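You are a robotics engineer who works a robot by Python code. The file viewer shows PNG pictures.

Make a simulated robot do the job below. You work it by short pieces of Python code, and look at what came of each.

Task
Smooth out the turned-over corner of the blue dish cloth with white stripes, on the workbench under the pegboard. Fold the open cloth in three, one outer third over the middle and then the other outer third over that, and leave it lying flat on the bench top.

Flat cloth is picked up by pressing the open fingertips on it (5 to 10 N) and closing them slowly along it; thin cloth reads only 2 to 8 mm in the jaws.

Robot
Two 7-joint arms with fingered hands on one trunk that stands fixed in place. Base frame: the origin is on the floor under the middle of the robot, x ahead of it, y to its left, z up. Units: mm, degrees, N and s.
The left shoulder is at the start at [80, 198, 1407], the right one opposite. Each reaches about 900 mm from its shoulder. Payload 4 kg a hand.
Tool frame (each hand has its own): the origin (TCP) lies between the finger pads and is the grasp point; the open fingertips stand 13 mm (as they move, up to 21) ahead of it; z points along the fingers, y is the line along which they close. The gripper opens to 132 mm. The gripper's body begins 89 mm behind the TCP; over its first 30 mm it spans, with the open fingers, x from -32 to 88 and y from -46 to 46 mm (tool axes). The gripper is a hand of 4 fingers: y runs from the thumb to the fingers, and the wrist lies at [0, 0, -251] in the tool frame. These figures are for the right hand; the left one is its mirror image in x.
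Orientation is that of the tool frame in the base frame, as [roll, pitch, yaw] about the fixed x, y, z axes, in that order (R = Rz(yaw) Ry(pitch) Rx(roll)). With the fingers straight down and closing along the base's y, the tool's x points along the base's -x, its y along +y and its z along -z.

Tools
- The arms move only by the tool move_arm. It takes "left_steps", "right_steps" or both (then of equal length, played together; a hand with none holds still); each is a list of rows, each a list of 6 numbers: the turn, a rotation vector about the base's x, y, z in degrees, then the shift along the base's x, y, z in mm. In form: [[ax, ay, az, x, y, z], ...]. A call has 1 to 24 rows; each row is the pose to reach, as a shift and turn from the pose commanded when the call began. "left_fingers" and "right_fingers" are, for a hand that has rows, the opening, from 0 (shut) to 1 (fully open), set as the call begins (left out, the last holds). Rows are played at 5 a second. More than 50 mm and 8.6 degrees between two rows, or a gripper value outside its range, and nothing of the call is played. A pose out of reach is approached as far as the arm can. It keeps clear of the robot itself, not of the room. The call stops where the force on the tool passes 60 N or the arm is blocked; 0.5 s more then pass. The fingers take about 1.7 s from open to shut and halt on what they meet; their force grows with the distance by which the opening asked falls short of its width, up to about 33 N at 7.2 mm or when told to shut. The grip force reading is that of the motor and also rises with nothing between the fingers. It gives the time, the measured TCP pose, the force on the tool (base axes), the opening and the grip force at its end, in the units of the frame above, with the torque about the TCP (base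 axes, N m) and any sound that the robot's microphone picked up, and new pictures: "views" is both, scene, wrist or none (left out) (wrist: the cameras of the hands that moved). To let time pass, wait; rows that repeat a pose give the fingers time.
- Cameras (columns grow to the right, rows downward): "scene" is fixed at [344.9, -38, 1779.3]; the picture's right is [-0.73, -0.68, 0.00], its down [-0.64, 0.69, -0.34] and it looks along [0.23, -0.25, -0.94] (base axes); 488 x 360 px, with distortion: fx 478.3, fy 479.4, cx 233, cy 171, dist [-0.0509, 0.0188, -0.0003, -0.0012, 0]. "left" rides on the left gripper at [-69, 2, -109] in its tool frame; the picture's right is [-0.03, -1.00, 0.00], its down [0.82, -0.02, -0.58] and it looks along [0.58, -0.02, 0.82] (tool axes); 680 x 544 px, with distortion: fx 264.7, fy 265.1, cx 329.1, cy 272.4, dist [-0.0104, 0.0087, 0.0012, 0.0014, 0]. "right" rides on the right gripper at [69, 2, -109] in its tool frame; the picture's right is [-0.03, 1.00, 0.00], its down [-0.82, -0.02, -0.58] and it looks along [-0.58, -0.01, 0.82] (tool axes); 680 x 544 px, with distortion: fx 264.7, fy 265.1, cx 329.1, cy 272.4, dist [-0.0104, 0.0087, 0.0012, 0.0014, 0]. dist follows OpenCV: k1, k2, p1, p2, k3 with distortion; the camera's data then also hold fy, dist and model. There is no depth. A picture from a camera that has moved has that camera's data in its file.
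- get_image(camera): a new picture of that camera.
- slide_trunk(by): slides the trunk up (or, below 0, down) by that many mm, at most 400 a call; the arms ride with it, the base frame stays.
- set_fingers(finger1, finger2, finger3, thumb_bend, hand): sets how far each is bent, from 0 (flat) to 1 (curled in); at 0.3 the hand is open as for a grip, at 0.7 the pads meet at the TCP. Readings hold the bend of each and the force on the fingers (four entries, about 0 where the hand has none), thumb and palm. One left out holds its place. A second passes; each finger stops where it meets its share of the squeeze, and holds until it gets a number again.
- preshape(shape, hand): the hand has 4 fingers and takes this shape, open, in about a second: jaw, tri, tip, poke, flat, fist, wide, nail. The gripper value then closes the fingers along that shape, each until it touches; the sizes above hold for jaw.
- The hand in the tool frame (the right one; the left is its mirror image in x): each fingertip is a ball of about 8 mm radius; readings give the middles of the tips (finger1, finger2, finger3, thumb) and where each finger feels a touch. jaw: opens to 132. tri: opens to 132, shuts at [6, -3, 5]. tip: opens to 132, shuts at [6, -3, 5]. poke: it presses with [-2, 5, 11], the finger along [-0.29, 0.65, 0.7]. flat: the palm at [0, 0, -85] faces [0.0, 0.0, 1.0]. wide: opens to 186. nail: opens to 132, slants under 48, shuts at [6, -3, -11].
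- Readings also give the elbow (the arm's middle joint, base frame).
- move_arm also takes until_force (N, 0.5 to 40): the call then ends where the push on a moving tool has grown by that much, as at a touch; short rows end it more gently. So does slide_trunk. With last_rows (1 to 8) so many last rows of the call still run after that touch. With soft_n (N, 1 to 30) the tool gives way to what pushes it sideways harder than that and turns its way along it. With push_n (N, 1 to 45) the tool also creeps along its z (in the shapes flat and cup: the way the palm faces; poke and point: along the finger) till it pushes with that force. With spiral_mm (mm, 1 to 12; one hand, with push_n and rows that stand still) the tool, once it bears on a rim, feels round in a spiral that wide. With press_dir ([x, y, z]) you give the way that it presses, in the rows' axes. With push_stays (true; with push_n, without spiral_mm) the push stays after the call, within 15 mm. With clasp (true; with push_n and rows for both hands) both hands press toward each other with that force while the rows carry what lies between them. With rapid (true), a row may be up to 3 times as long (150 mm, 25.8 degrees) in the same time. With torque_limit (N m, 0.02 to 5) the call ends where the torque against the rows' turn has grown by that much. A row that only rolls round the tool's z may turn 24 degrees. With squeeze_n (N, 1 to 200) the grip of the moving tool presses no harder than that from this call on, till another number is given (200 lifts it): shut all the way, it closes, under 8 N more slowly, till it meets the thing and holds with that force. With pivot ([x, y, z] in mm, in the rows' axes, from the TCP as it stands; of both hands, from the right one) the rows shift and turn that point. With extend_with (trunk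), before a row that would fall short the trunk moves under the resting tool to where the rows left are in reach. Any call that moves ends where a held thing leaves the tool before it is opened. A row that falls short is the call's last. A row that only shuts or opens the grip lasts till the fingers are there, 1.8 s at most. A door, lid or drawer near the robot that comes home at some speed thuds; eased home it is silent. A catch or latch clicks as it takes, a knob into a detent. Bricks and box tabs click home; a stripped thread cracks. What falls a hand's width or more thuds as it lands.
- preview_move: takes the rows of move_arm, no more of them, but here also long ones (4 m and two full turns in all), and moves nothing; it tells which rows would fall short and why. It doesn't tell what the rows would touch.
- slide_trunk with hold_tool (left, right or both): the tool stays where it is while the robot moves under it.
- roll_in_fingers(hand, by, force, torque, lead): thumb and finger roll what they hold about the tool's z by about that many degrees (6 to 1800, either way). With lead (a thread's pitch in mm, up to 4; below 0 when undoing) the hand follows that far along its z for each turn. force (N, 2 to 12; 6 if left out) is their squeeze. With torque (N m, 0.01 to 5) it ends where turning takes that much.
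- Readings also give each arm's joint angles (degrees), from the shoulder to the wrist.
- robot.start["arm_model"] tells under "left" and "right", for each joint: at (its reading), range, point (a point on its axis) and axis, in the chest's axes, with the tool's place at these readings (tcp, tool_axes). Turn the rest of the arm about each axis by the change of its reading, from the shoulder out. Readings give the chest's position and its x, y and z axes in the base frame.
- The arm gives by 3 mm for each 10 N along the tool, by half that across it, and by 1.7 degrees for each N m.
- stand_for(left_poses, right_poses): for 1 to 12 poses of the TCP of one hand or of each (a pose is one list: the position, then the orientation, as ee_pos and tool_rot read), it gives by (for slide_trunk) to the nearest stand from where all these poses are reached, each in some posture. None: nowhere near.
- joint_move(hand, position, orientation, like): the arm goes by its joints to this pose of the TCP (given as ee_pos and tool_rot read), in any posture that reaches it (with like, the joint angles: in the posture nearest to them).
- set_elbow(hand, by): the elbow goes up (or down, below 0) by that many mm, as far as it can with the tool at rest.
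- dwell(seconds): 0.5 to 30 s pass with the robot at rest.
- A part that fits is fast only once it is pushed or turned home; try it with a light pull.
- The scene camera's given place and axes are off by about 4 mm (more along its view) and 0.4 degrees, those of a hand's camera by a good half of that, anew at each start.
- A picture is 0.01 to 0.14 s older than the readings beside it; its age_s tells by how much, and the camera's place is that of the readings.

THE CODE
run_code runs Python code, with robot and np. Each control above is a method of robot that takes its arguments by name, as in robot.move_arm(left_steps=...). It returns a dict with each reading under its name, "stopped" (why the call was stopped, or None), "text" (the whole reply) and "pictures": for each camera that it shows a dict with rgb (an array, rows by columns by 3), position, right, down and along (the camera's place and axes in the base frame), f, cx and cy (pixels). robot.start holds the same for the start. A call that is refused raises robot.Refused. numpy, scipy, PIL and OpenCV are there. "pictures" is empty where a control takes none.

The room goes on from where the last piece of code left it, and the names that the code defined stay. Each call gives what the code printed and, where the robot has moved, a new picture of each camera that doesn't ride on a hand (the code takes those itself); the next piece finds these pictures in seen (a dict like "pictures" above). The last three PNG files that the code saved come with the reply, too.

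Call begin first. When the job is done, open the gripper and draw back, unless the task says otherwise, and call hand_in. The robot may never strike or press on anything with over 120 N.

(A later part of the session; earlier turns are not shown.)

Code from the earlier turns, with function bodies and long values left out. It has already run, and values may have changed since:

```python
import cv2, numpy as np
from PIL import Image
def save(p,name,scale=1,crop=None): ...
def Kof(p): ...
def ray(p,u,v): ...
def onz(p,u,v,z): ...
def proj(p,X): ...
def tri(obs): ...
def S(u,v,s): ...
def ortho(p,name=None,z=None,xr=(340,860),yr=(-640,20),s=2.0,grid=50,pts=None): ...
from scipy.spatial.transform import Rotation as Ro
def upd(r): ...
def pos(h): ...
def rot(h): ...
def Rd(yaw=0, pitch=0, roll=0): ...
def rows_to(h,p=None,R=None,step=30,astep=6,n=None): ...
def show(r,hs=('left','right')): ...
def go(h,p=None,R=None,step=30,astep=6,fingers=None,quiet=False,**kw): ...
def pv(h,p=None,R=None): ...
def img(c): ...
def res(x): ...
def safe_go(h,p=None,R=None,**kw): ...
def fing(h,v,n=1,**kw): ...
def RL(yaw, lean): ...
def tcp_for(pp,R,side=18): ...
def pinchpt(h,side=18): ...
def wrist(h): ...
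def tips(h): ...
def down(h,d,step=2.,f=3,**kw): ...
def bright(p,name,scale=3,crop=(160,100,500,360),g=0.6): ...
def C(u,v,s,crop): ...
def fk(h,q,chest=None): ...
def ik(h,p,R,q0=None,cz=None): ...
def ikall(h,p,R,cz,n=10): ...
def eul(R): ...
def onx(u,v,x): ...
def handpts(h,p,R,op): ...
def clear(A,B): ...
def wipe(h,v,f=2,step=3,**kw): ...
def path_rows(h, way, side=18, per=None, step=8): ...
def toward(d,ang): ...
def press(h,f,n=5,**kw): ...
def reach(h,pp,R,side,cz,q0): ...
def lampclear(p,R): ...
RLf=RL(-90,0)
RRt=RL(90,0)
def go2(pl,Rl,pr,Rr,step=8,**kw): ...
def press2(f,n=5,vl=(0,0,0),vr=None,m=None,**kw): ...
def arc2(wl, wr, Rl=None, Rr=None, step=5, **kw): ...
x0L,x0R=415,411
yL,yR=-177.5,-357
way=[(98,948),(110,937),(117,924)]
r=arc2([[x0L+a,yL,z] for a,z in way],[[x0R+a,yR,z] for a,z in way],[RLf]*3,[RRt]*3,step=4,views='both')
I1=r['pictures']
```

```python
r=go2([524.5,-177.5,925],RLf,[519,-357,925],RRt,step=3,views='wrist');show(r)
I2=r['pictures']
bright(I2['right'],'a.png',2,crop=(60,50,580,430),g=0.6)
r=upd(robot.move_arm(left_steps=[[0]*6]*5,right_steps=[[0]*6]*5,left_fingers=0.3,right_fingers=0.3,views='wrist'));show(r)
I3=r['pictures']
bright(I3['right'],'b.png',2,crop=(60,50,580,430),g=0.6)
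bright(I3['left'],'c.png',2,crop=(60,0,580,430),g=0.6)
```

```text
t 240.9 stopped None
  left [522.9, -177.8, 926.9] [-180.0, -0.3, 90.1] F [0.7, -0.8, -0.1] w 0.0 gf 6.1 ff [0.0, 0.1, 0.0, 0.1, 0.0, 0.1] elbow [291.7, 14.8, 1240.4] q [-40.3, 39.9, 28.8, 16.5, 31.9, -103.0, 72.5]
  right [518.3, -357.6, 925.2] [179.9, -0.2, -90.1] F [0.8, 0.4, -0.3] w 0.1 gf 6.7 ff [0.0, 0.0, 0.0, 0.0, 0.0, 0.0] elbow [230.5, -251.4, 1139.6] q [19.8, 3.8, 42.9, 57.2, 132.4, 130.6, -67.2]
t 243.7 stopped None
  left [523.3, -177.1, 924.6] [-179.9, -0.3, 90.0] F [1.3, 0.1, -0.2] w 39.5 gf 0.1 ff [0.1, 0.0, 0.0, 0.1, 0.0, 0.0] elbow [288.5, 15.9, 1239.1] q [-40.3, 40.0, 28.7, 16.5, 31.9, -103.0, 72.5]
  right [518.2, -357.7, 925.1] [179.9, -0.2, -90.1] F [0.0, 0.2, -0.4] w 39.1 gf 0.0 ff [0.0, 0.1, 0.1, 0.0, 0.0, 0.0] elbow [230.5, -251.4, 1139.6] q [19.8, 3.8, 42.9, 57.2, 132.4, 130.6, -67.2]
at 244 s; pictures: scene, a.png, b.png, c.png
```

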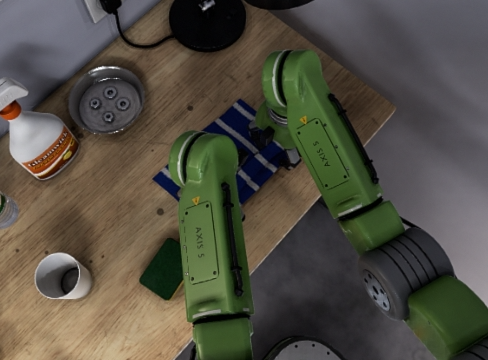

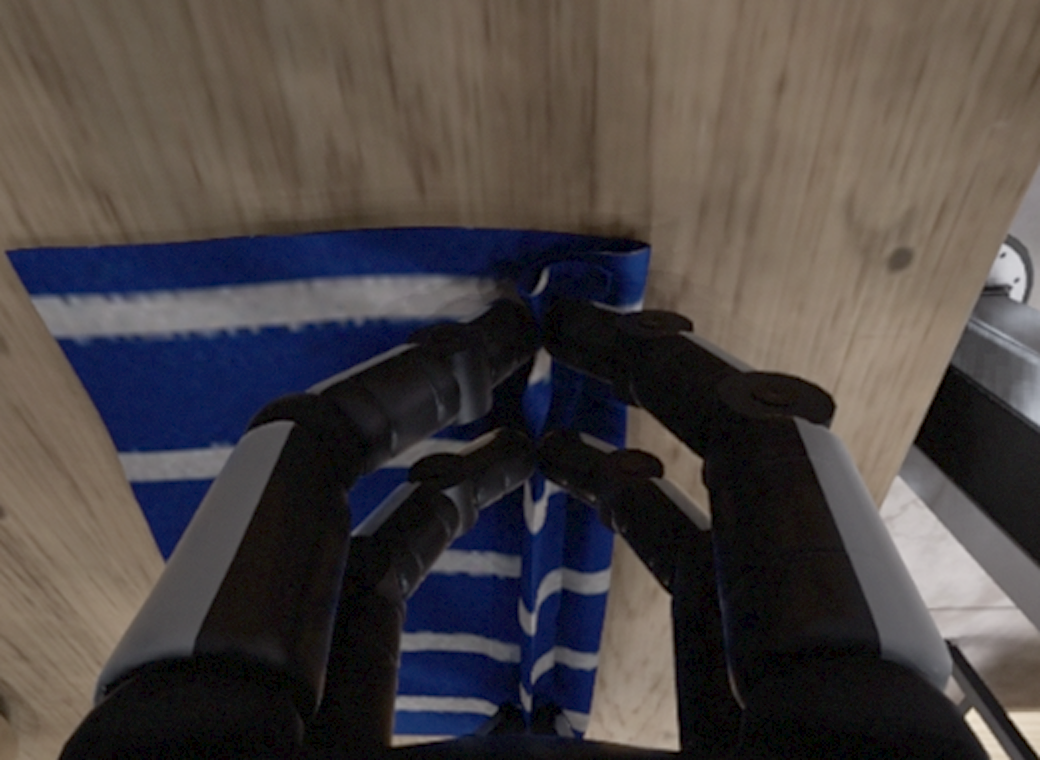

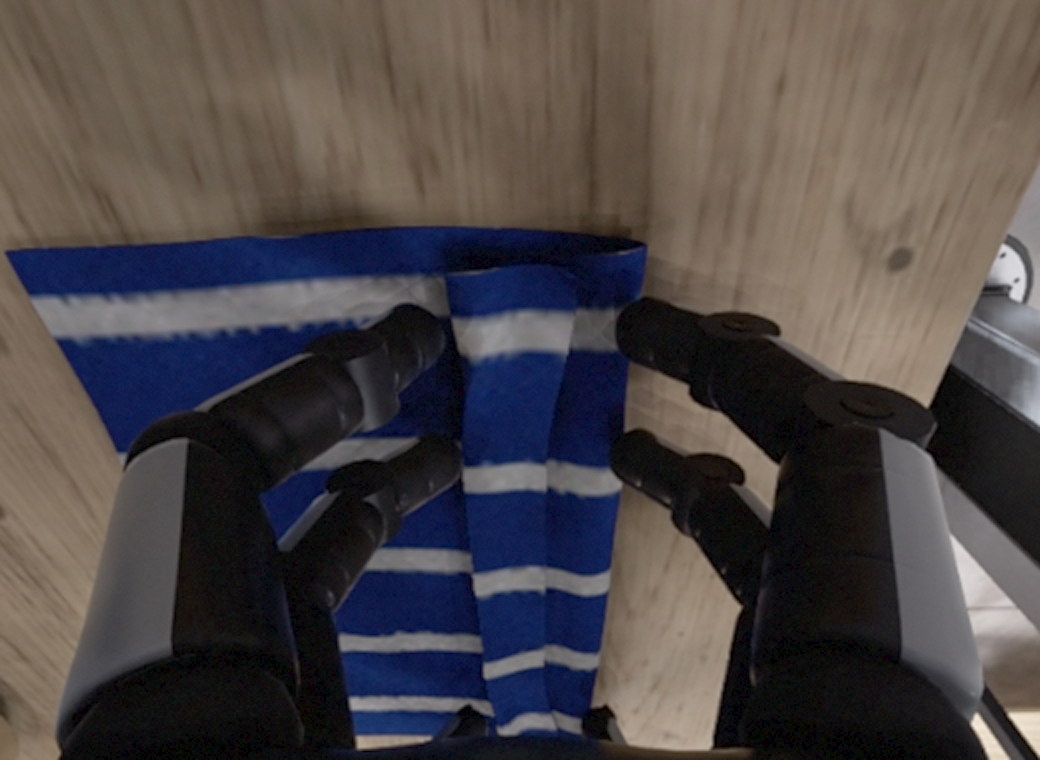

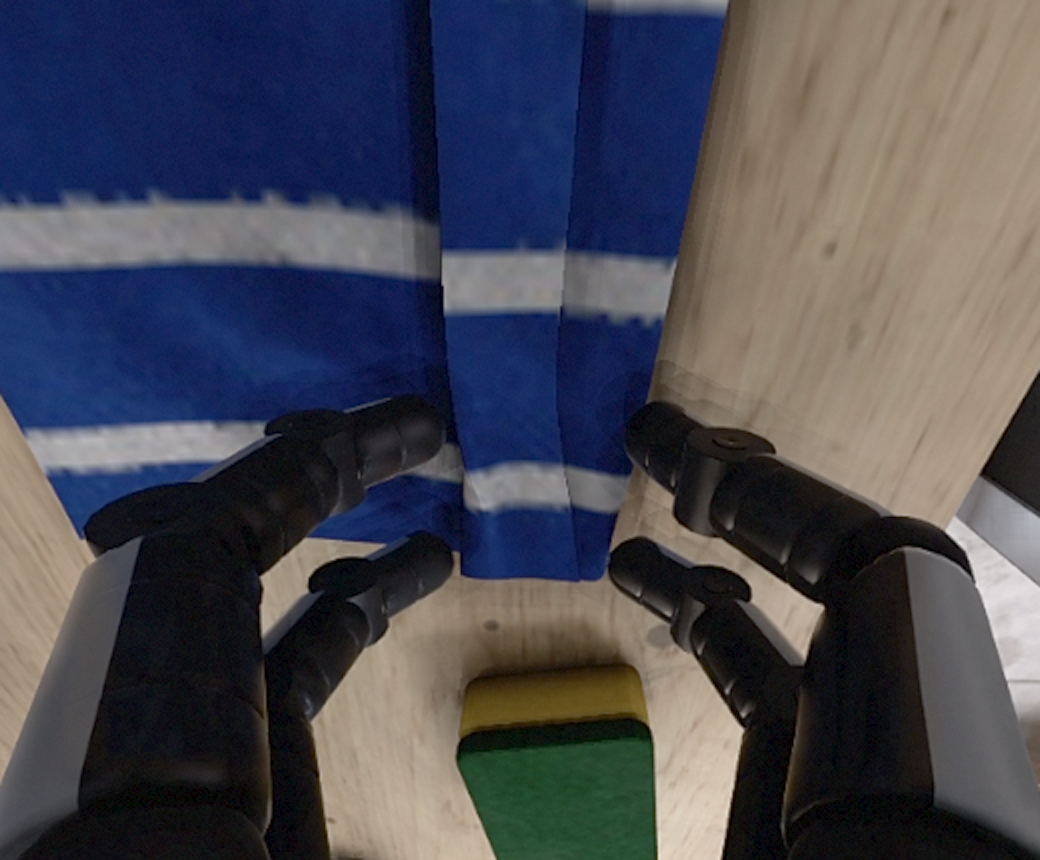

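```python
cR=(60,50);cL=(60,0)
for n,a,b in [('edge s3',(546,596),(586,10)),('edge s2a',(545,645),(564,251)),('edge s2b',(545,665),(561,310)),('crease s2a',(483,662),(442,252)),('crease s2b',(485,678),(444,313))]:
    X,e=tri([(I3['right'],*C(*a,2,cR)),(I3['left'],*C(*b,2,cL))]);print(n,X.round(1),np.round(e,1))
X,e=tri([(I3['right'],*C(340,634,2,cR)),(I3['left'],*C(1,204,2,cL))]);print(X,e)
print(tips('left').round(1),tips('right').round(1))
bright(I3['right'],'a.png',7,crop=(260,150,410,260),g=0.5)
```

```text
edge s3 [ 518.  -268.9  907.6] [0. 0.]
edge s2a [ 519.4 -232.   903. ] [0.2 0.2]
edge s2b [ 519.6 -220.2  904.6] [0.1 0.1]
crease s2a [ 544.8 -232.1  910.5] [0.3 0.3]
crease s2b [ 545.1 -220.2  910.2] [0.5 0.5]
[ 612.7540469  -240.36647995  911.74512244] [13.15778726036647, 13.15778726036655]
[[ 551.2 -195.2  919.8]
 [ 551.6 -158.9  920.2]
 [ 494.8 -158.5  919.6]
 [ 495.5 -195.   920.1]] [[ 490.6 -375.9  920.2]
 [ 489.8 -339.3  919.9]
 [ 546.8 -339.5  919.7]
 [ 546.7 -376.   918.4]]
at 244 s; pictures: a.png
```

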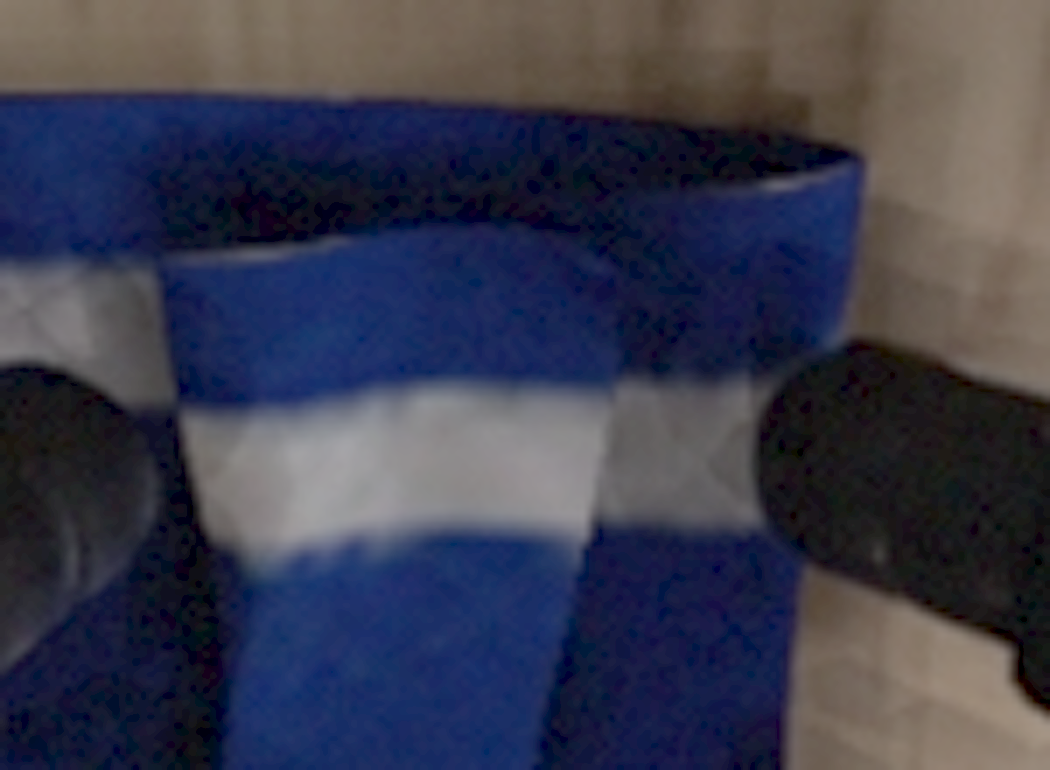

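```python
r=go2([515,-184,940],RLf,[509,-351,940],RRt,step=5,views='wrist');show(r)
I4=r['pictures']
ortho(I4['left'],'a.png',z=906,xr=(470,590),yr=(-280,-130),s=7,grid=10)
ortho(I4['right'],'b.png',z=906,xr=(470,590),yr=(-410,-260),s=7,grid=10)
```

```text
t 245.0 stopped None
  left [514.5, -182.4, 939.9] [179.8, -0.1, 90.0] F [0.6, 0.4, 0.2] w 39.5 gf 0.1 ff [0.0, 0.1, 0.0, 0.0, 0.1, 0.0] elbow [283.9, 19.4, 1235.1] q [-41.3, 36.7, 33.5, 18.3, 33.9, -107.1, 75.4]
  right [508.7, -351.0, 939.7] [179.9, -0.2, -90.1] F [-0.1, 0.6, -0.1] w 39.1 gf 0.0 ff [0.0, 0.1, 0.1, 0.0, 0.1, 0.0] elbow [222.1, -245.6, 1143.6] q [19.5, 0.4, 47.2, 58.9, 129.3, 135.1, -69.9]
at 245 s; pictures: scene, a.png, b.png
```

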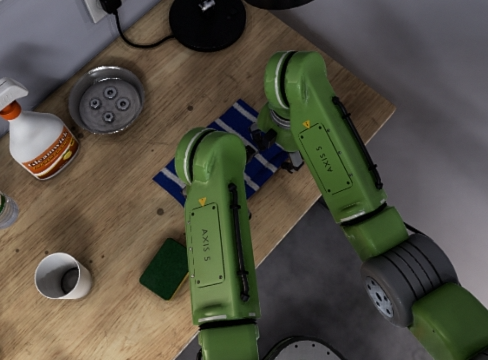

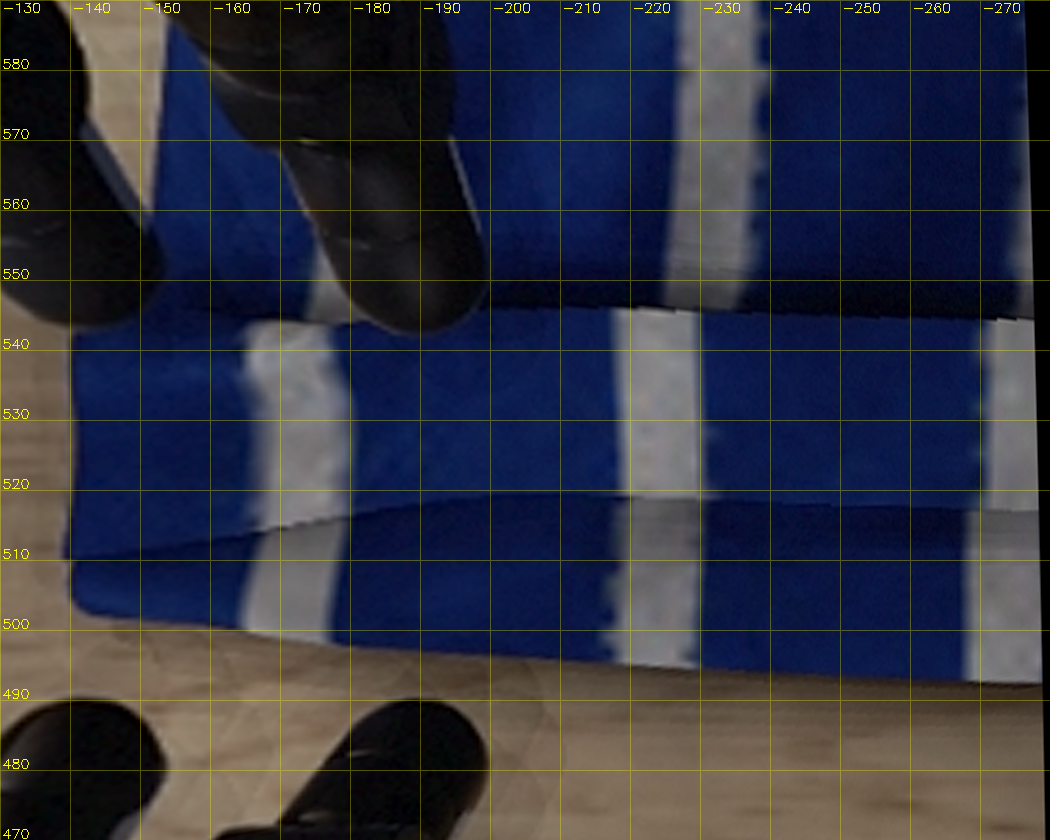

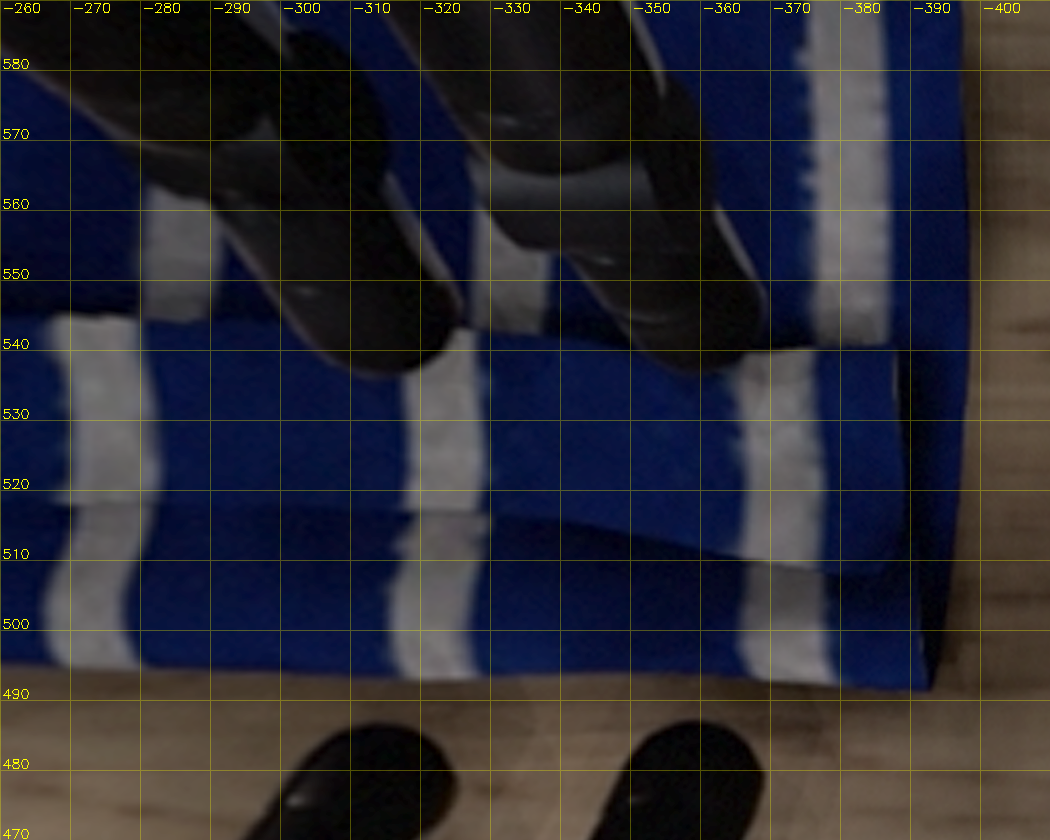

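```python
r=upd(robot.move_arm(left_steps=[[0]*6]*6,right_steps=[[0]*6]*6,left_fingers=0.03,right_fingers=0.03));show(r)
r=go2([513.5,-184,926],RLf,[511,-351,926],RRt,step=5)
r=go2([513.5,-184,921],RLf,[511,-351,921],RRt,step=3)
r=press2(7,8,views='wrist');show(r);print(tips('left').round(1),tips('right').round(1))
def two(r,name,g=0.55):
    a=r['pictures']['left']['rgb'][40:400,140:520];b=r['pictures']['right']['rgb'][60:420,140:520]
    im=cv2.resize(np.hstack([a,b]),None,fx=2,fy=2,interpolation=cv2.INTER_CUBIC)
    Image.fromarray((255*(im/255.)**g).astype(np.uint8)).save(name)
two(r,'a.png')
r=press2(7,4,left_fingers=0.075,right_fingers=0.075)
r=press2(7,4,left_fingers=0.12,right_fingers=0.12,views='wrist');show(r);print(tips('left').round(1),tips('right').round(1))
two(r,'b.png')
```

```text
t 247.7 stopped None
  left [514.5, -182.2, 939.8] [179.9, -0.1, 90.0] F [0.3, 0.7, 0.1] w 3.7 gf 0.1 ff [0.0, 0.1, 0.0, 0.0, 0.0, 0.1] elbow [283.9, 19.4, 1235.1] q [-41.3, 36.6, 33.6, 18.3, 33.9, -107.1, 75.4]
  right [508.9, -351.1, 939.5] [179.9, -0.2, -90.1] F [0.2, -1.0, 0.0] w 4.2 gf 0.1 ff [0.0, 0.0, 0.0, 0.0, 0.0, 0.0] elbow [220.7, -245.6, 1138.6] q [19.5, 0.4, 47.2, 58.8, 129.3, 135.1, -69.9]
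t 251.7 stopped None
  left [513.3, -184.8, 915.5] [-180.0, 0.3, 90.2] F [-1.1, 1.5, 6.1] w 4.1 gf 0.0 ff [0.1, 0.0, 0.1, 0.0, 0.0, 0.0] elbow [285.8, 15.9, 1234.1] q [-41.4, 39.4, 27.4, 17.8, 31.8, -101.8, 73.0]
  right [510.0, -350.3, 914.9] [-179.9, -0.2, -90.0] F [0.2, 1.5, 7.4] w 4.1 gf 0.1 ff [0.1, 0.0, 0.1, 0.1, 0.0, 0.0] elbow [222.2, -244.6, 1132.2] q [19.5, 2.0, 42.5, 58.9, 133.2, 129.5, -66.1]
[[ 523.2 -203.3  910.3]
 [ 522.6 -166.6  910. ]
 [ 503.5 -167.   910.1]
 [ 503.9 -203.2  910.2]] [[ 499.9 -368.5  909.9]
 [ 500.3 -332.1  909.5]
 [ 519.7 -332.1  909.5]
 [ 520.2 -368.2  909.7]]
t 255.0 stopped None
  left [511.9, -185.5, 917.3] [179.8, 0.5, 90.1] F [0.1, 0.6, 6.9] w 15.8 gf 0.0 ff [0.0, 0.1, 0.0, 0.1, 0.0, 0.0] elbow [284.2, 15.5, 1229.7] q [-41.4, 39.1, 27.9, 17.9, 31.9, -101.8, 73.1]
  right [509.9, -351.2, 915.3] [-179.9, -0.2, -90.0] F [1.2, -0.5, 5.2] w 15.8 gf 6.2 ff [0.1, 0.0, 0.1, 0.1, 0.0, 0.0] elbow [221.9, -247.4, 1133.1] q [19.4, 2.1, 42.3, 58.8, 133.2, 129.3, -66.0]
[[ 529.4 -203.4  912. ]
 [ 528.6 -167.7  911.7]
 [ 496.3 -167.1  911.1]
 [ 495.9 -203.4  912.5]] [[ 496.5 -369.6  911.5]
 [ 495.4 -333.7  910.9]
 [ 523.4 -333.1  911.1]
 [ 522.2 -369.9  911.8]]
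at 255 s; pictures: scene, a.png, b.png
```

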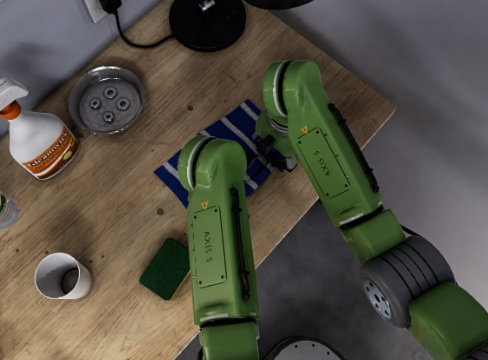

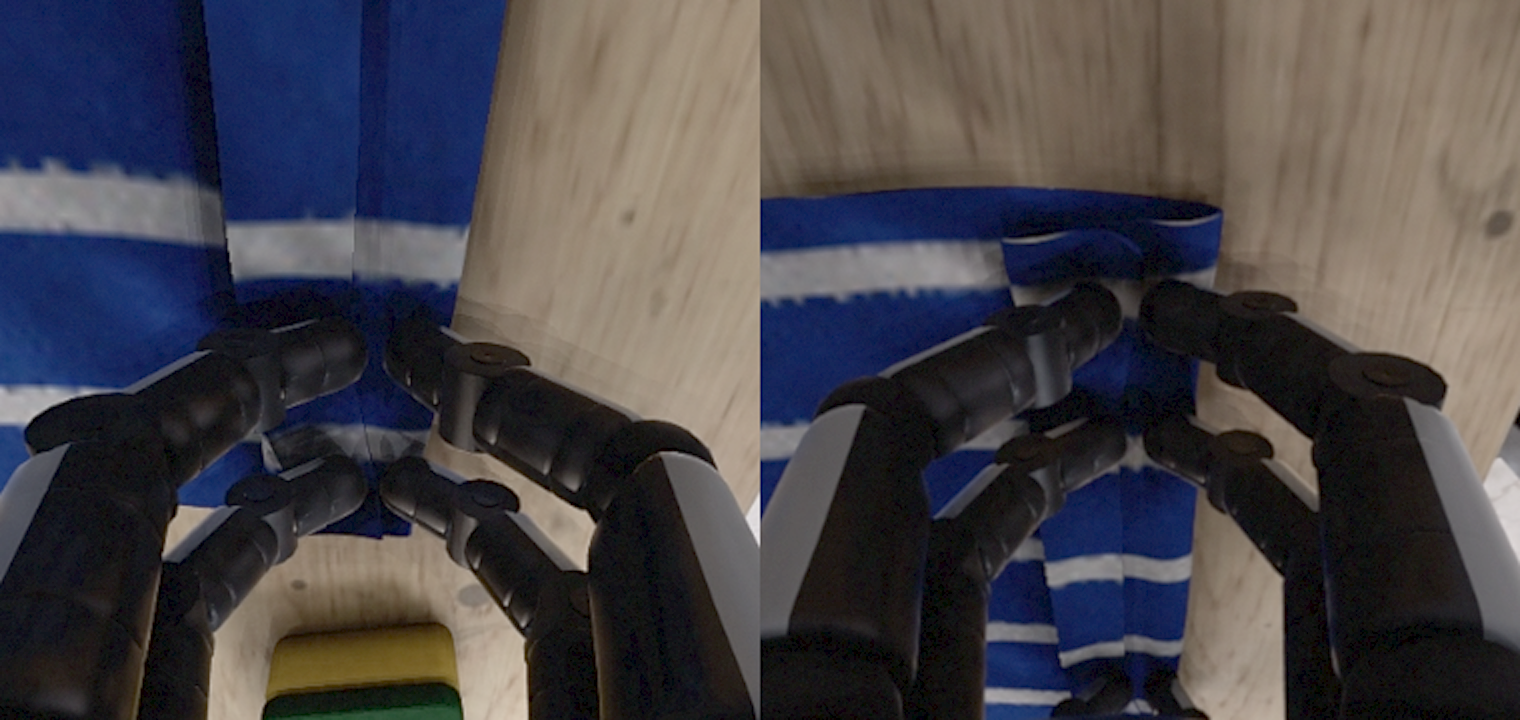

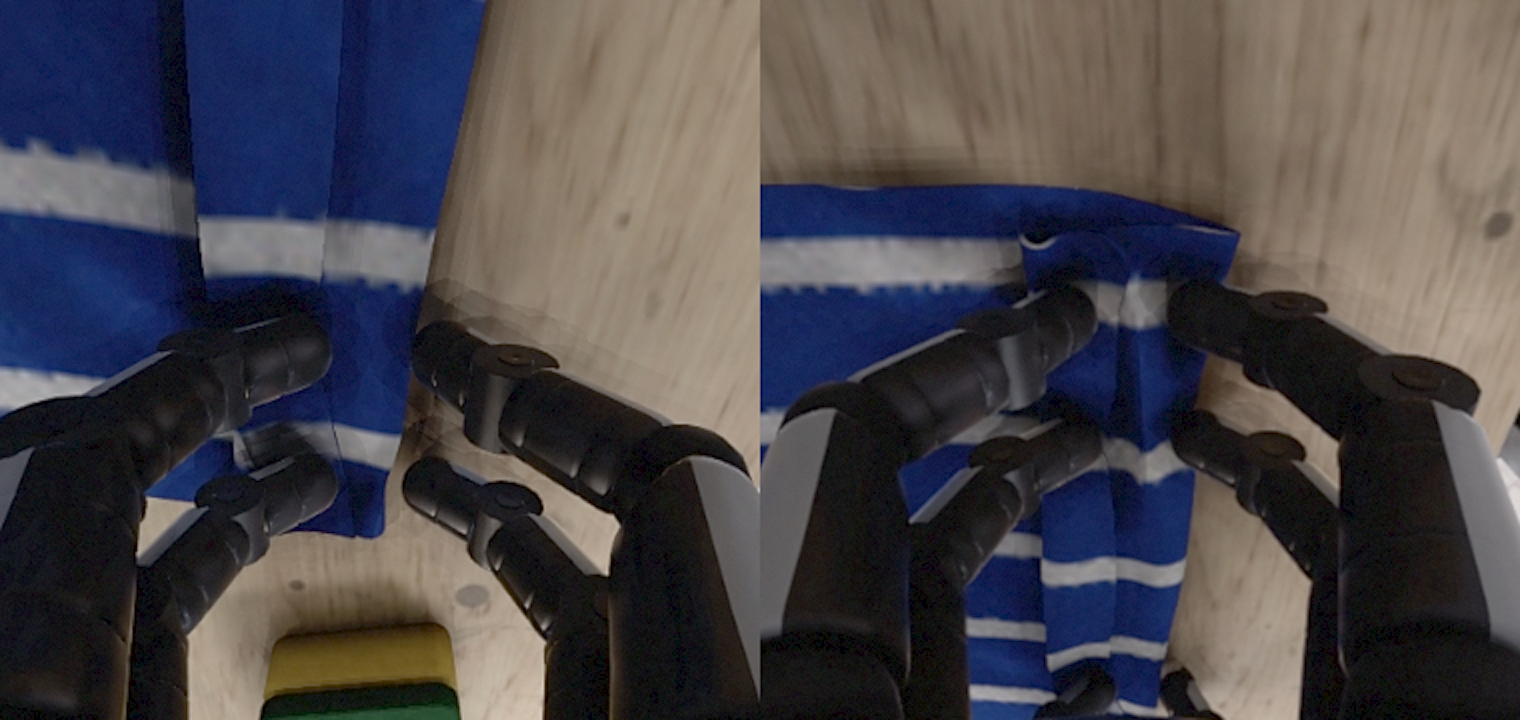

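```python
r=go2(pos('left')+[0,0,22],RLf,pos('right')+[0,0,24],RRt,step=5)
r=upd(robot.move_arm(left_steps=[[0]*6]*4,right_steps=[[0]*6]*4,left_fingers=0.45,right_fingers=0.45,squeeze_n=30,views='wrist'));show(r)
def two_ortho(r,name,z=906,xr=(470,600),s=5):
    ortho(r['pictures']['left'],'_l.png',z=z,xr=xr,yr=(-270,-120),s=s,grid=10)
    ortho(r['pictures']['right'],'_r.png',z=z,xr=xr,yr=(-420,-270),s=s,grid=10)
    im=np.hstack([np.array(Image.open('_l.png')),np.array(Image.open('_r.png'))])
    import os;os.remove('_l.png');os.remove('_r.png')
    Image.fromarray(im).save(name)
two_ortho(r,'a.png');two(r,'b.png')
```

```text
t 258.1 stopped None
  left [513.5, -184.7, 923.3] [-179.8, 0.1, 89.9] F [-0.4, -0.7, 0.7] w 59.3 gf 0.1 ff [0.0, 0.0, 0.0, 0.0, 0.1, 0.0] elbow [284.4, 18.8, 1232.6] q [-41.4, 37.8, 30.5, 17.7, 32.9, -103.9, 73.9]
  right [510.4, -349.4, 922.8] [179.7, 0.0, -90.0] F [-0.8, 0.9, 1.1] w 58.7 gf 0.0 ff [0.0, 0.1, 0.0, 0.1, 0.0, 0.0] elbow [220.5, -246.2, 1135.9] q [19.4, 1.3, 44.4, 58.9, 131.5, 132.1, -67.8]
at 258 s; pictures: scene, a.png, b.png
```

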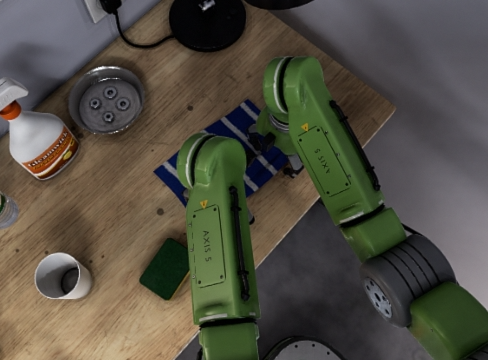

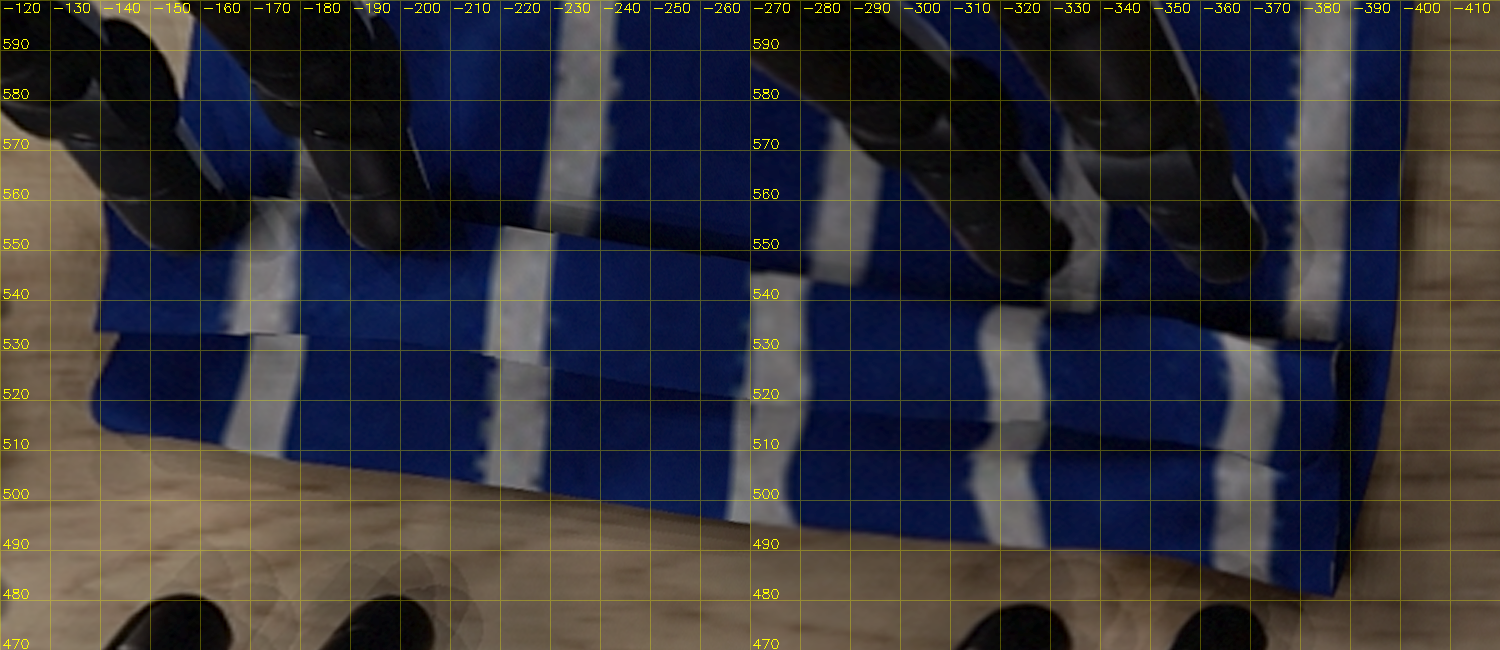

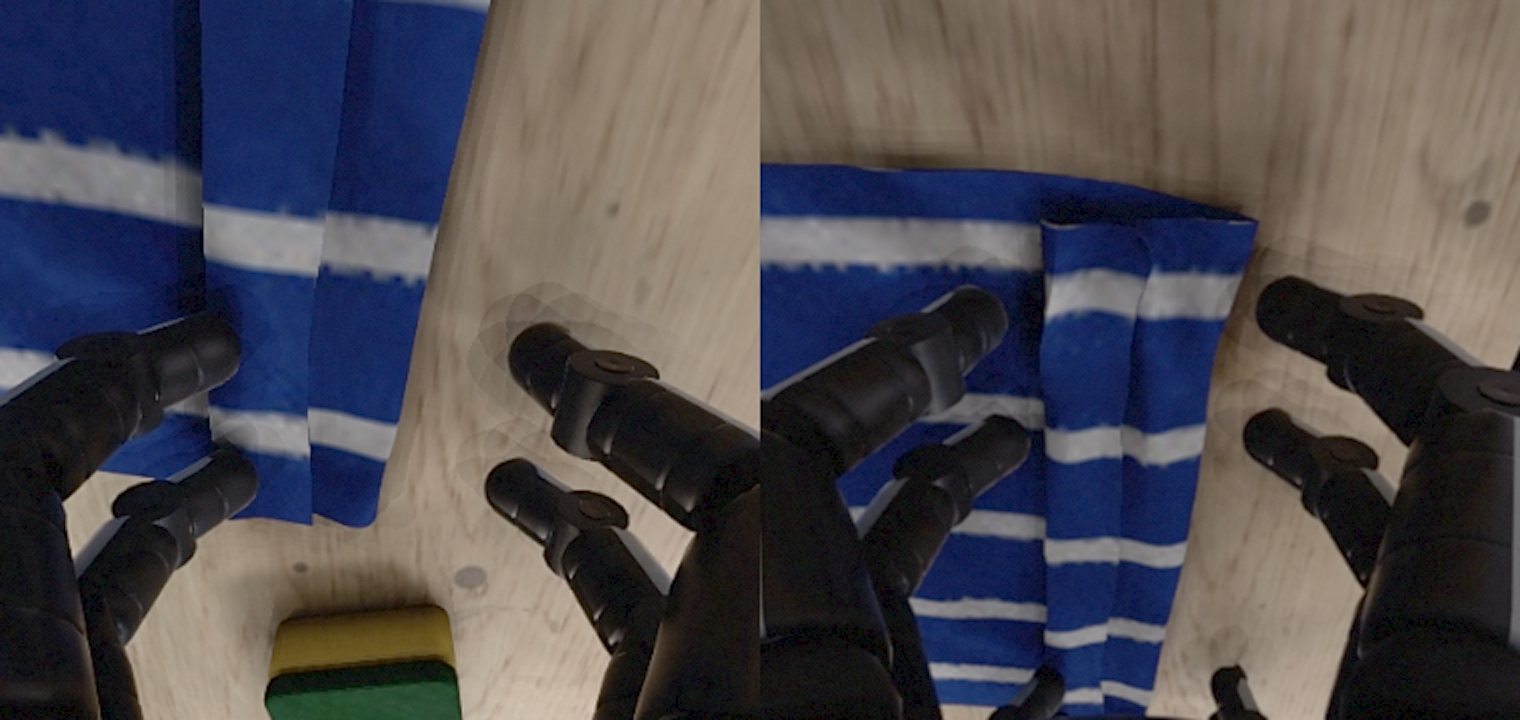

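```python
r=go2([500,-184,950],RLf,[497,-351,950],RRt,step=6);show(r)
r=safe_go('right',[430,-450,1000],RL(80,5))
r=safe_go('left',[545,-205,1010],RL(-90,35),fingers=1.0,views='wrist')
J1=r['pictures']['left'];ortho(J1,'a.png',z=903,xr=(440,720),yr=(-440,-100),s=3.5,grid=20)
r=safe_go('left',[500,-40,1040],RL(-90,30),views='scene')
J2=r['pictures']['scene'];ortho(J2,'b.png',z=903,xr=(440,720),yr=(-440,-100),s=3.5,grid=20)
```

```text
t 259.8 stopped None
  left [499.2, -183.7, 950.4] [-179.9, 0.1, 89.9] F [0.1, -0.7, 0.9] w 59.3 gf 0.1 ff [0.0, 0.0, 0.1, 0.0, 0.0, 0.1] elbow [269.6, 23.9, 1232.7] q [-42.2, 31.2, 41.1, 18.6, 36.1, -110.5, 78.1]
  right [496.8, -353.1, 950.0] [179.8, 0.0, -90.0] F [0.2, -0.6, -1.1] w 58.5 gf 0.2 ff [0.0, 0.0, 0.0, 0.0, 0.1, 0.0] elbow [211.8, -246.0, 1140.0] q [20.3, -2.9, 51.1, 60.0, 126.7, 138.9, -73.4]
t 261.2 stopped None
  right [430.4, -450.1, 1000.6] [-179.7, 5.1, -100.3] F [-0.1, -0.6, 0.8] w 58.5 gf 0.1 ff [0.0, 0.0, 0.1, 0.1, 0.0, 0.0] elbow [191.2, -284.8, 1169.4] q [38.4, -7.0, 65.1, 54.3, 121.7, 151.9, -89.5]
t 263.5 stopped None
  left [545.6, -204.7, 1008.8] [-179.8, 34.9, 90.4] F [0.0, 0.2, 0.7] w 131.7 gf 0.1 ff [0.0, 0.0, 0.0, 0.0, 0.0, 0.0] elbow [275.2, 90.3, 1205.6] q [-29.0, 18.1, 50.0, 30.7, 60.0, -97.3, 59.0]
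t 265.3 stopped None
  left [500.3, -39.7, 1040.0] [179.9, 30.4, 90.2] F [0.6, 1.0, 0.3] w 131.7 gf 0.2 ff [0.0, 0.1, 0.1, 0.0, 0.0, 0.0] elbow [205.9, 165.4, 1191.5] q [-14.7, -12.7, 77.5, 44.8, 72.6, -123.3, 65.4]
at 265 s; pictures: scene, a.png, b.png
```

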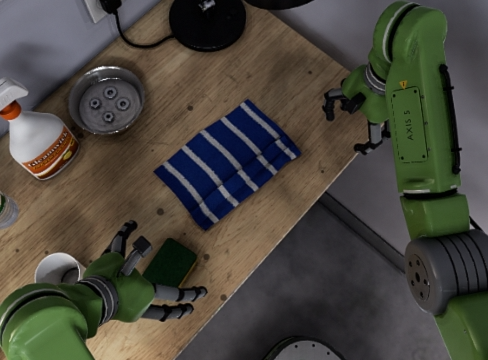

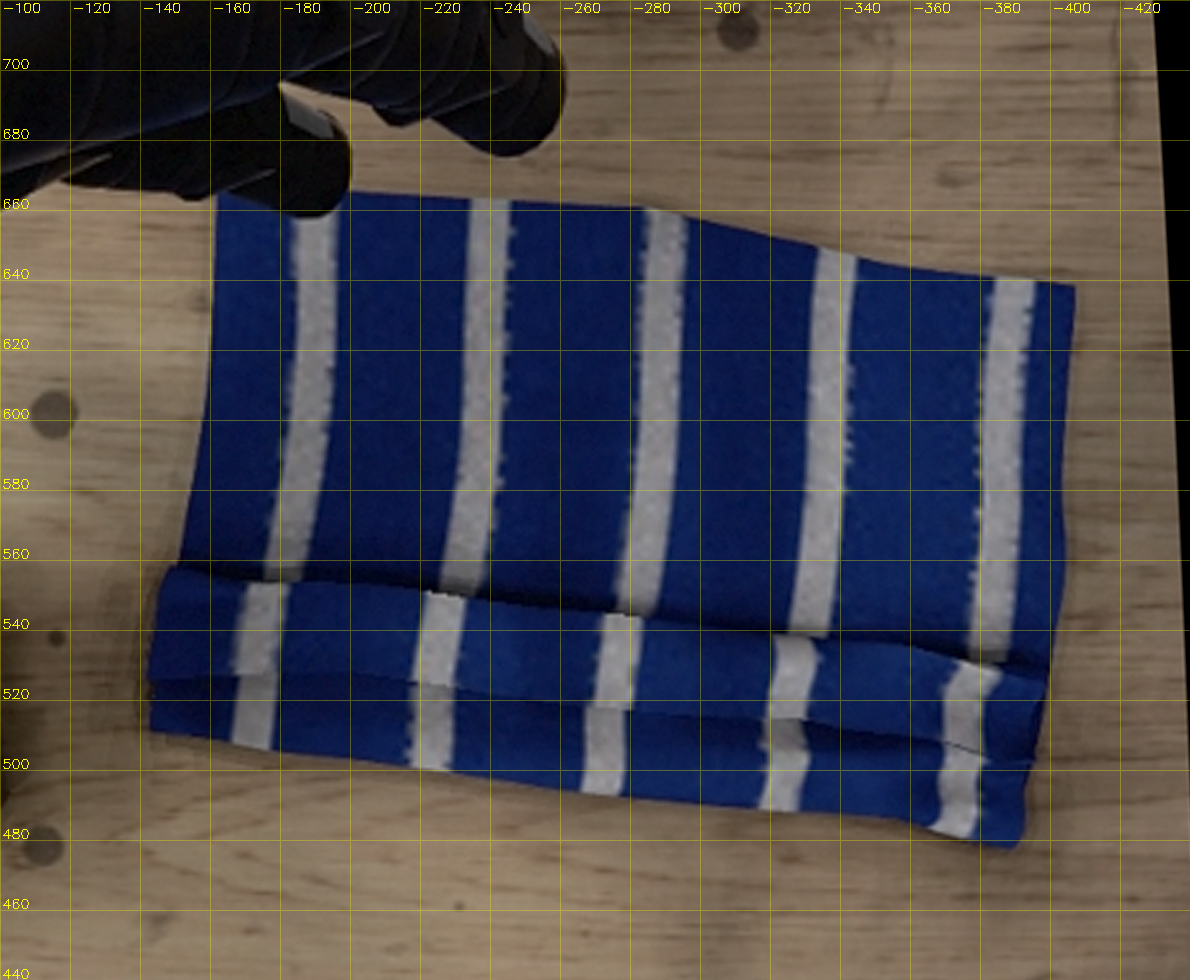

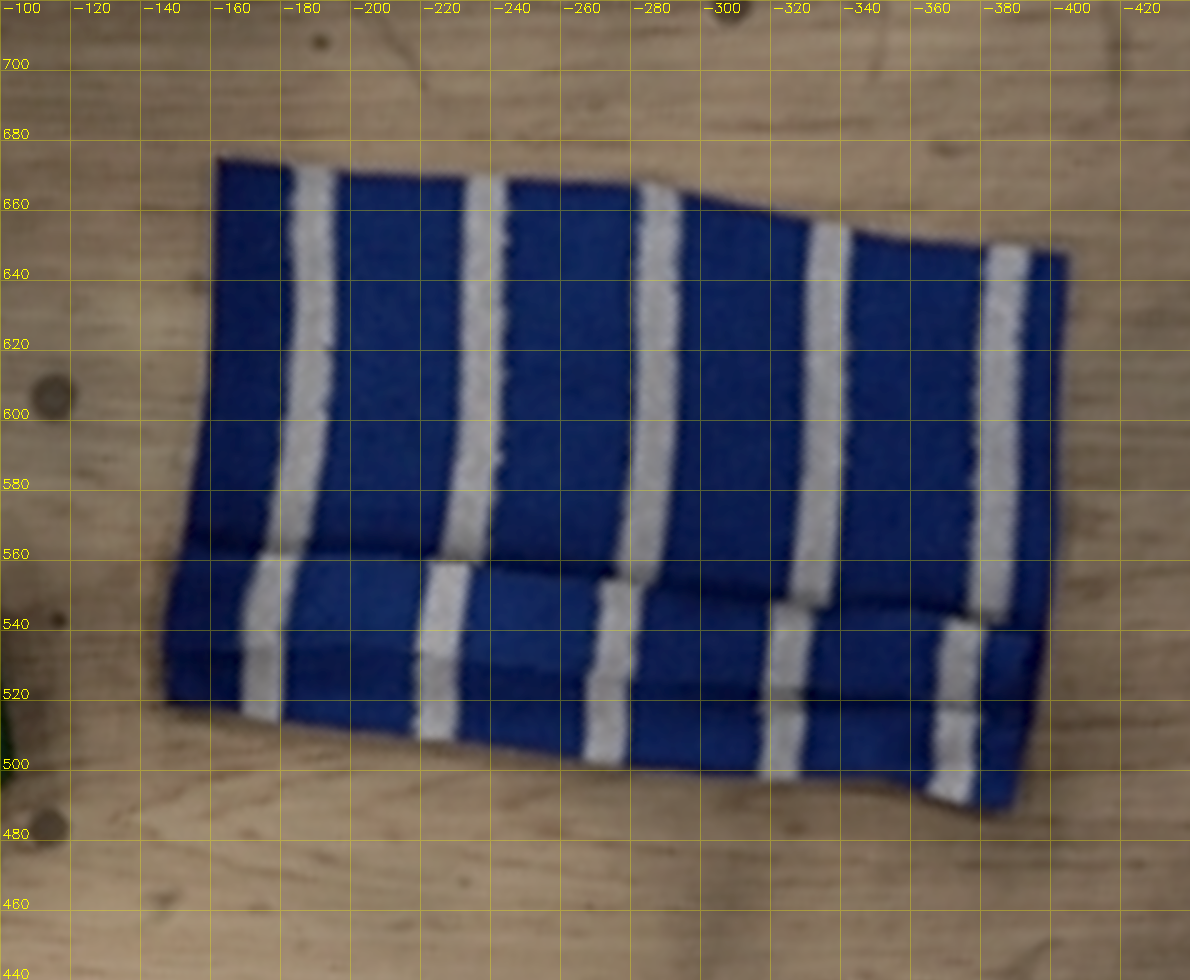

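```python
psi=-6.0
def Rh(h,psi,roll=0):
    # roll>0: wrist toward the robot (near fingers lower)
    u=np.array([np.cos(np.radians(psi)),np.sin(np.radians(psi))])
    return toward(-u,roll)*RL((-90 if h=='left' else 90)+psi,0)
r=safe_go('left',[500,-170,985],Rh('left',psi,4),fingers=0.4)
r=safe_go('right',[480,-370,975],Rh('right',psi,4),fingers=0.4)
r=go2([523,-187,938],Rh('left',psi,4),[505,-353,938],Rh('right',psi,4),step=10,views='wrist');show(r)
print(lampclear(pos('right'),rot('right')),clear(handpts('left',pos('left'),rot('left'),0.4),handpts('right',pos('right'),rot('right'),0.4)))
two_ortho(r,'a.png',xr=(465,585))
```

```text
t 267.0 stopped None
  left [498.9, -171.1, 986.5] [176.3, -0.2, 83.7] F [0.0, 0.3, -0.5] w 51.4 gf 0.0 ff [0.0, 0.1, 0.0, 0.1, 0.0, 0.0] elbow [255.5, 37.8, 1230.2] q [-42.4, 22.3, 52.2, 24.2, 37.2, -117.7, 75.4]
t 268.3 stopped None
  right [478.9, -369.8, 974.7] [-176.0, 0.1, -96.0] F [-0.2, -0.2, 0.0] w 53.0 gf 0.0 ff [0.0, 0.0, 0.0, 0.0, 0.0, 0.1] elbow [189.1, -247.5, 1140.0] q [24.1, -9.7, 57.9, 65.3, 126.5, 141.3, -72.4]
t 269.9 stopped None
  left [523.5, -187.0, 936.4] [175.7, -0.3, 84.3] F [0.1, 0.1, -0.2] w 52.5 gf 0.1 ff [0.0, 0.1, 0.0, 0.0, 0.1, 0.1] elbow [272.1, 21.5, 1223.8] q [-42.2, 33.7, 35.3, 21.4, 30.4, -105.2, 69.7]
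  right [507.1, -353.3, 938.1] [-176.0, 0.2, -96.1] F [0.9, -0.6, 0.5] w 53.0 gf 0.1 ff [0.0, 0.0, 0.1, 0.0, 0.1, 0.1] elbow [202.7, -242.3, 1125.1] q [20.7, -3.5, 48.0, 64.3, 132.7, 132.3, -62.7]
61 24.970333289402078
at 270 s; pictures: scene, a.png
```

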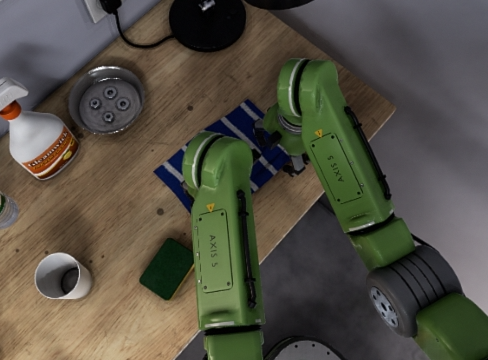

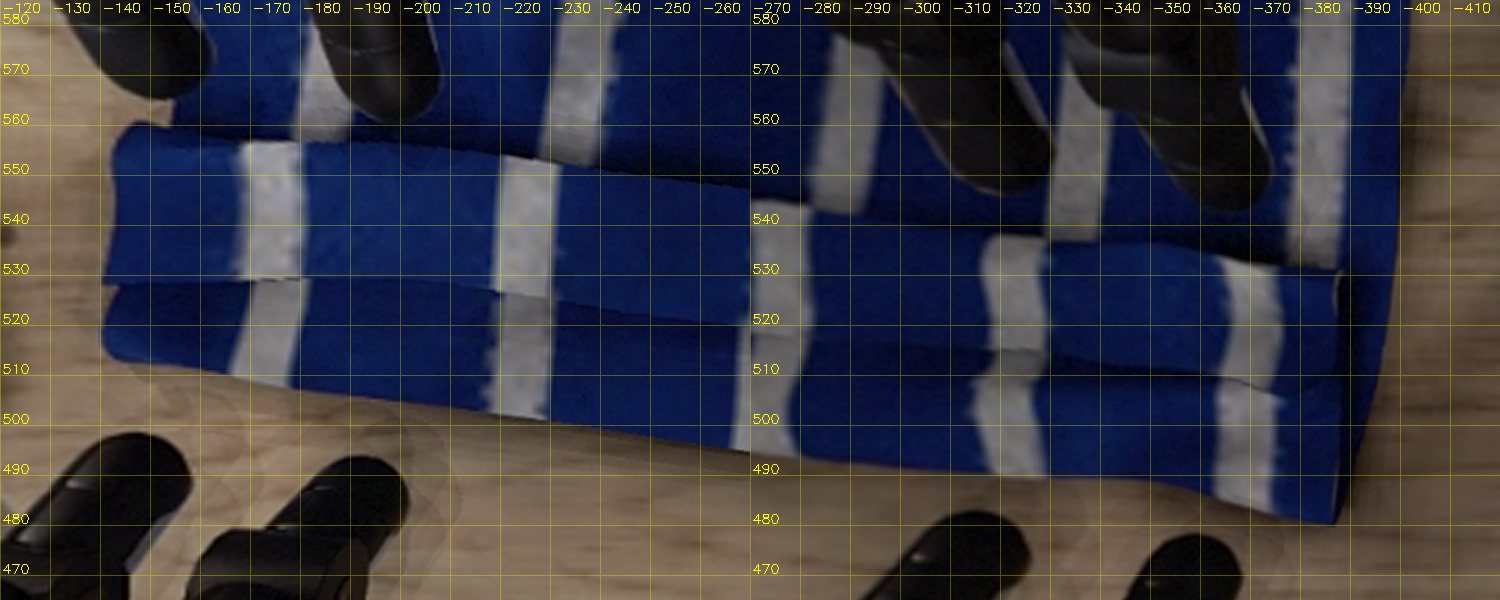

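```python
r=fing('right',0.025,n=6)
psiR=-8
r=go('right',[506,-353,925],Rh('right',psiR,4),step=5)
r=go('right',[506,-353,920],Rh('right',psiR,4),step=3)
r=press('right',5,8,views='wrist');show(r,['right']);print(tips('right').round(1),r['right_bend'])
bright(r['pictures']['right'],'a.png',3,crop=(160,100,520,380),g=0.55)
b=r['right_bend'][2]
r=upd(robot.set_fingers(hand='right',finger3=b-0.08,thumb_bend=b-0.08));show(r,['right']);print(tips('right').round(1),r['right_bend'])
bright(img('right'),'b.png',3,crop=(160,100,520,380),g=0.55)
```

```text
t 274.2 stopped None
  right [505.4, -353.6, 923.9] [-176.2, -0.2, -98.1] F [0.2, 0.7, -1.1] w 3.4 gf 0.1 ff [0.1, 0.0, 0.0, 0.0, 0.1, 0.0] elbow [204.4, -246.1, 1117.4] q [20.4, -3.2, 45.6, 64.6, 133.8, 129.7, -58.9]
t 275.1 stopped None
  right [505.6, -353.1, 920.9] [-176.0, -0.1, -97.7] F [0.7, 0.5, -0.1] w 3.4 gf 0.0 ff [0.1, 0.0, 0.1, 0.0, 0.0, 0.1] elbow [201.8, -243.6, 1119.8] q [20.4, -3.1, 44.8, 64.9, 134.8, 128.4, -58.5]
t 277.2 stopped None
  right [506.3, -352.7, 916.1] [-175.9, -0.2, -97.8] F [-1.4, -0.6, 5.3] w 3.0 gf 0.1 ff [0.0, 0.0, 0.0, 0.0, 0.0, 0.1] elbow [201.2, -243.6, 1116.0] q [20.3, -2.9, 44.0, 64.9, 135.4, 127.3, -57.7]
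[[ 495.2 -369.4  909.7]
 [ 499.1 -333.4  909.6]
 [ 517.6 -336.   911.2]
 [ 513.6 -372.1  911.7]] [0.69, 0.69, 0.69, 0.69]
t 278.1 stopped None
  right [506.3, -352.6, 916.2] [-175.9, -0.2, -97.8] F [-0.6, -0.5, 4.9] w 16.8 gf 0.0 ff [0.0, 0.0, 0.0, 0.1, 0.0, 0.1] elbow [200.4, -243.7, 1117.8] q [20.3, -2.8, 44.0, 64.8, 135.4, 127.3, -57.7]
[[ 495.2 -369.3  909.8]
 [ 500.  -334.   909.8]
 [ 532.1 -338.3  912.8]
 [ 527.2 -373.1  913.6]] [0.69, 0.69, 0.61, 0.61]
at 278 s; pictures: scene, a.png, b.png
```

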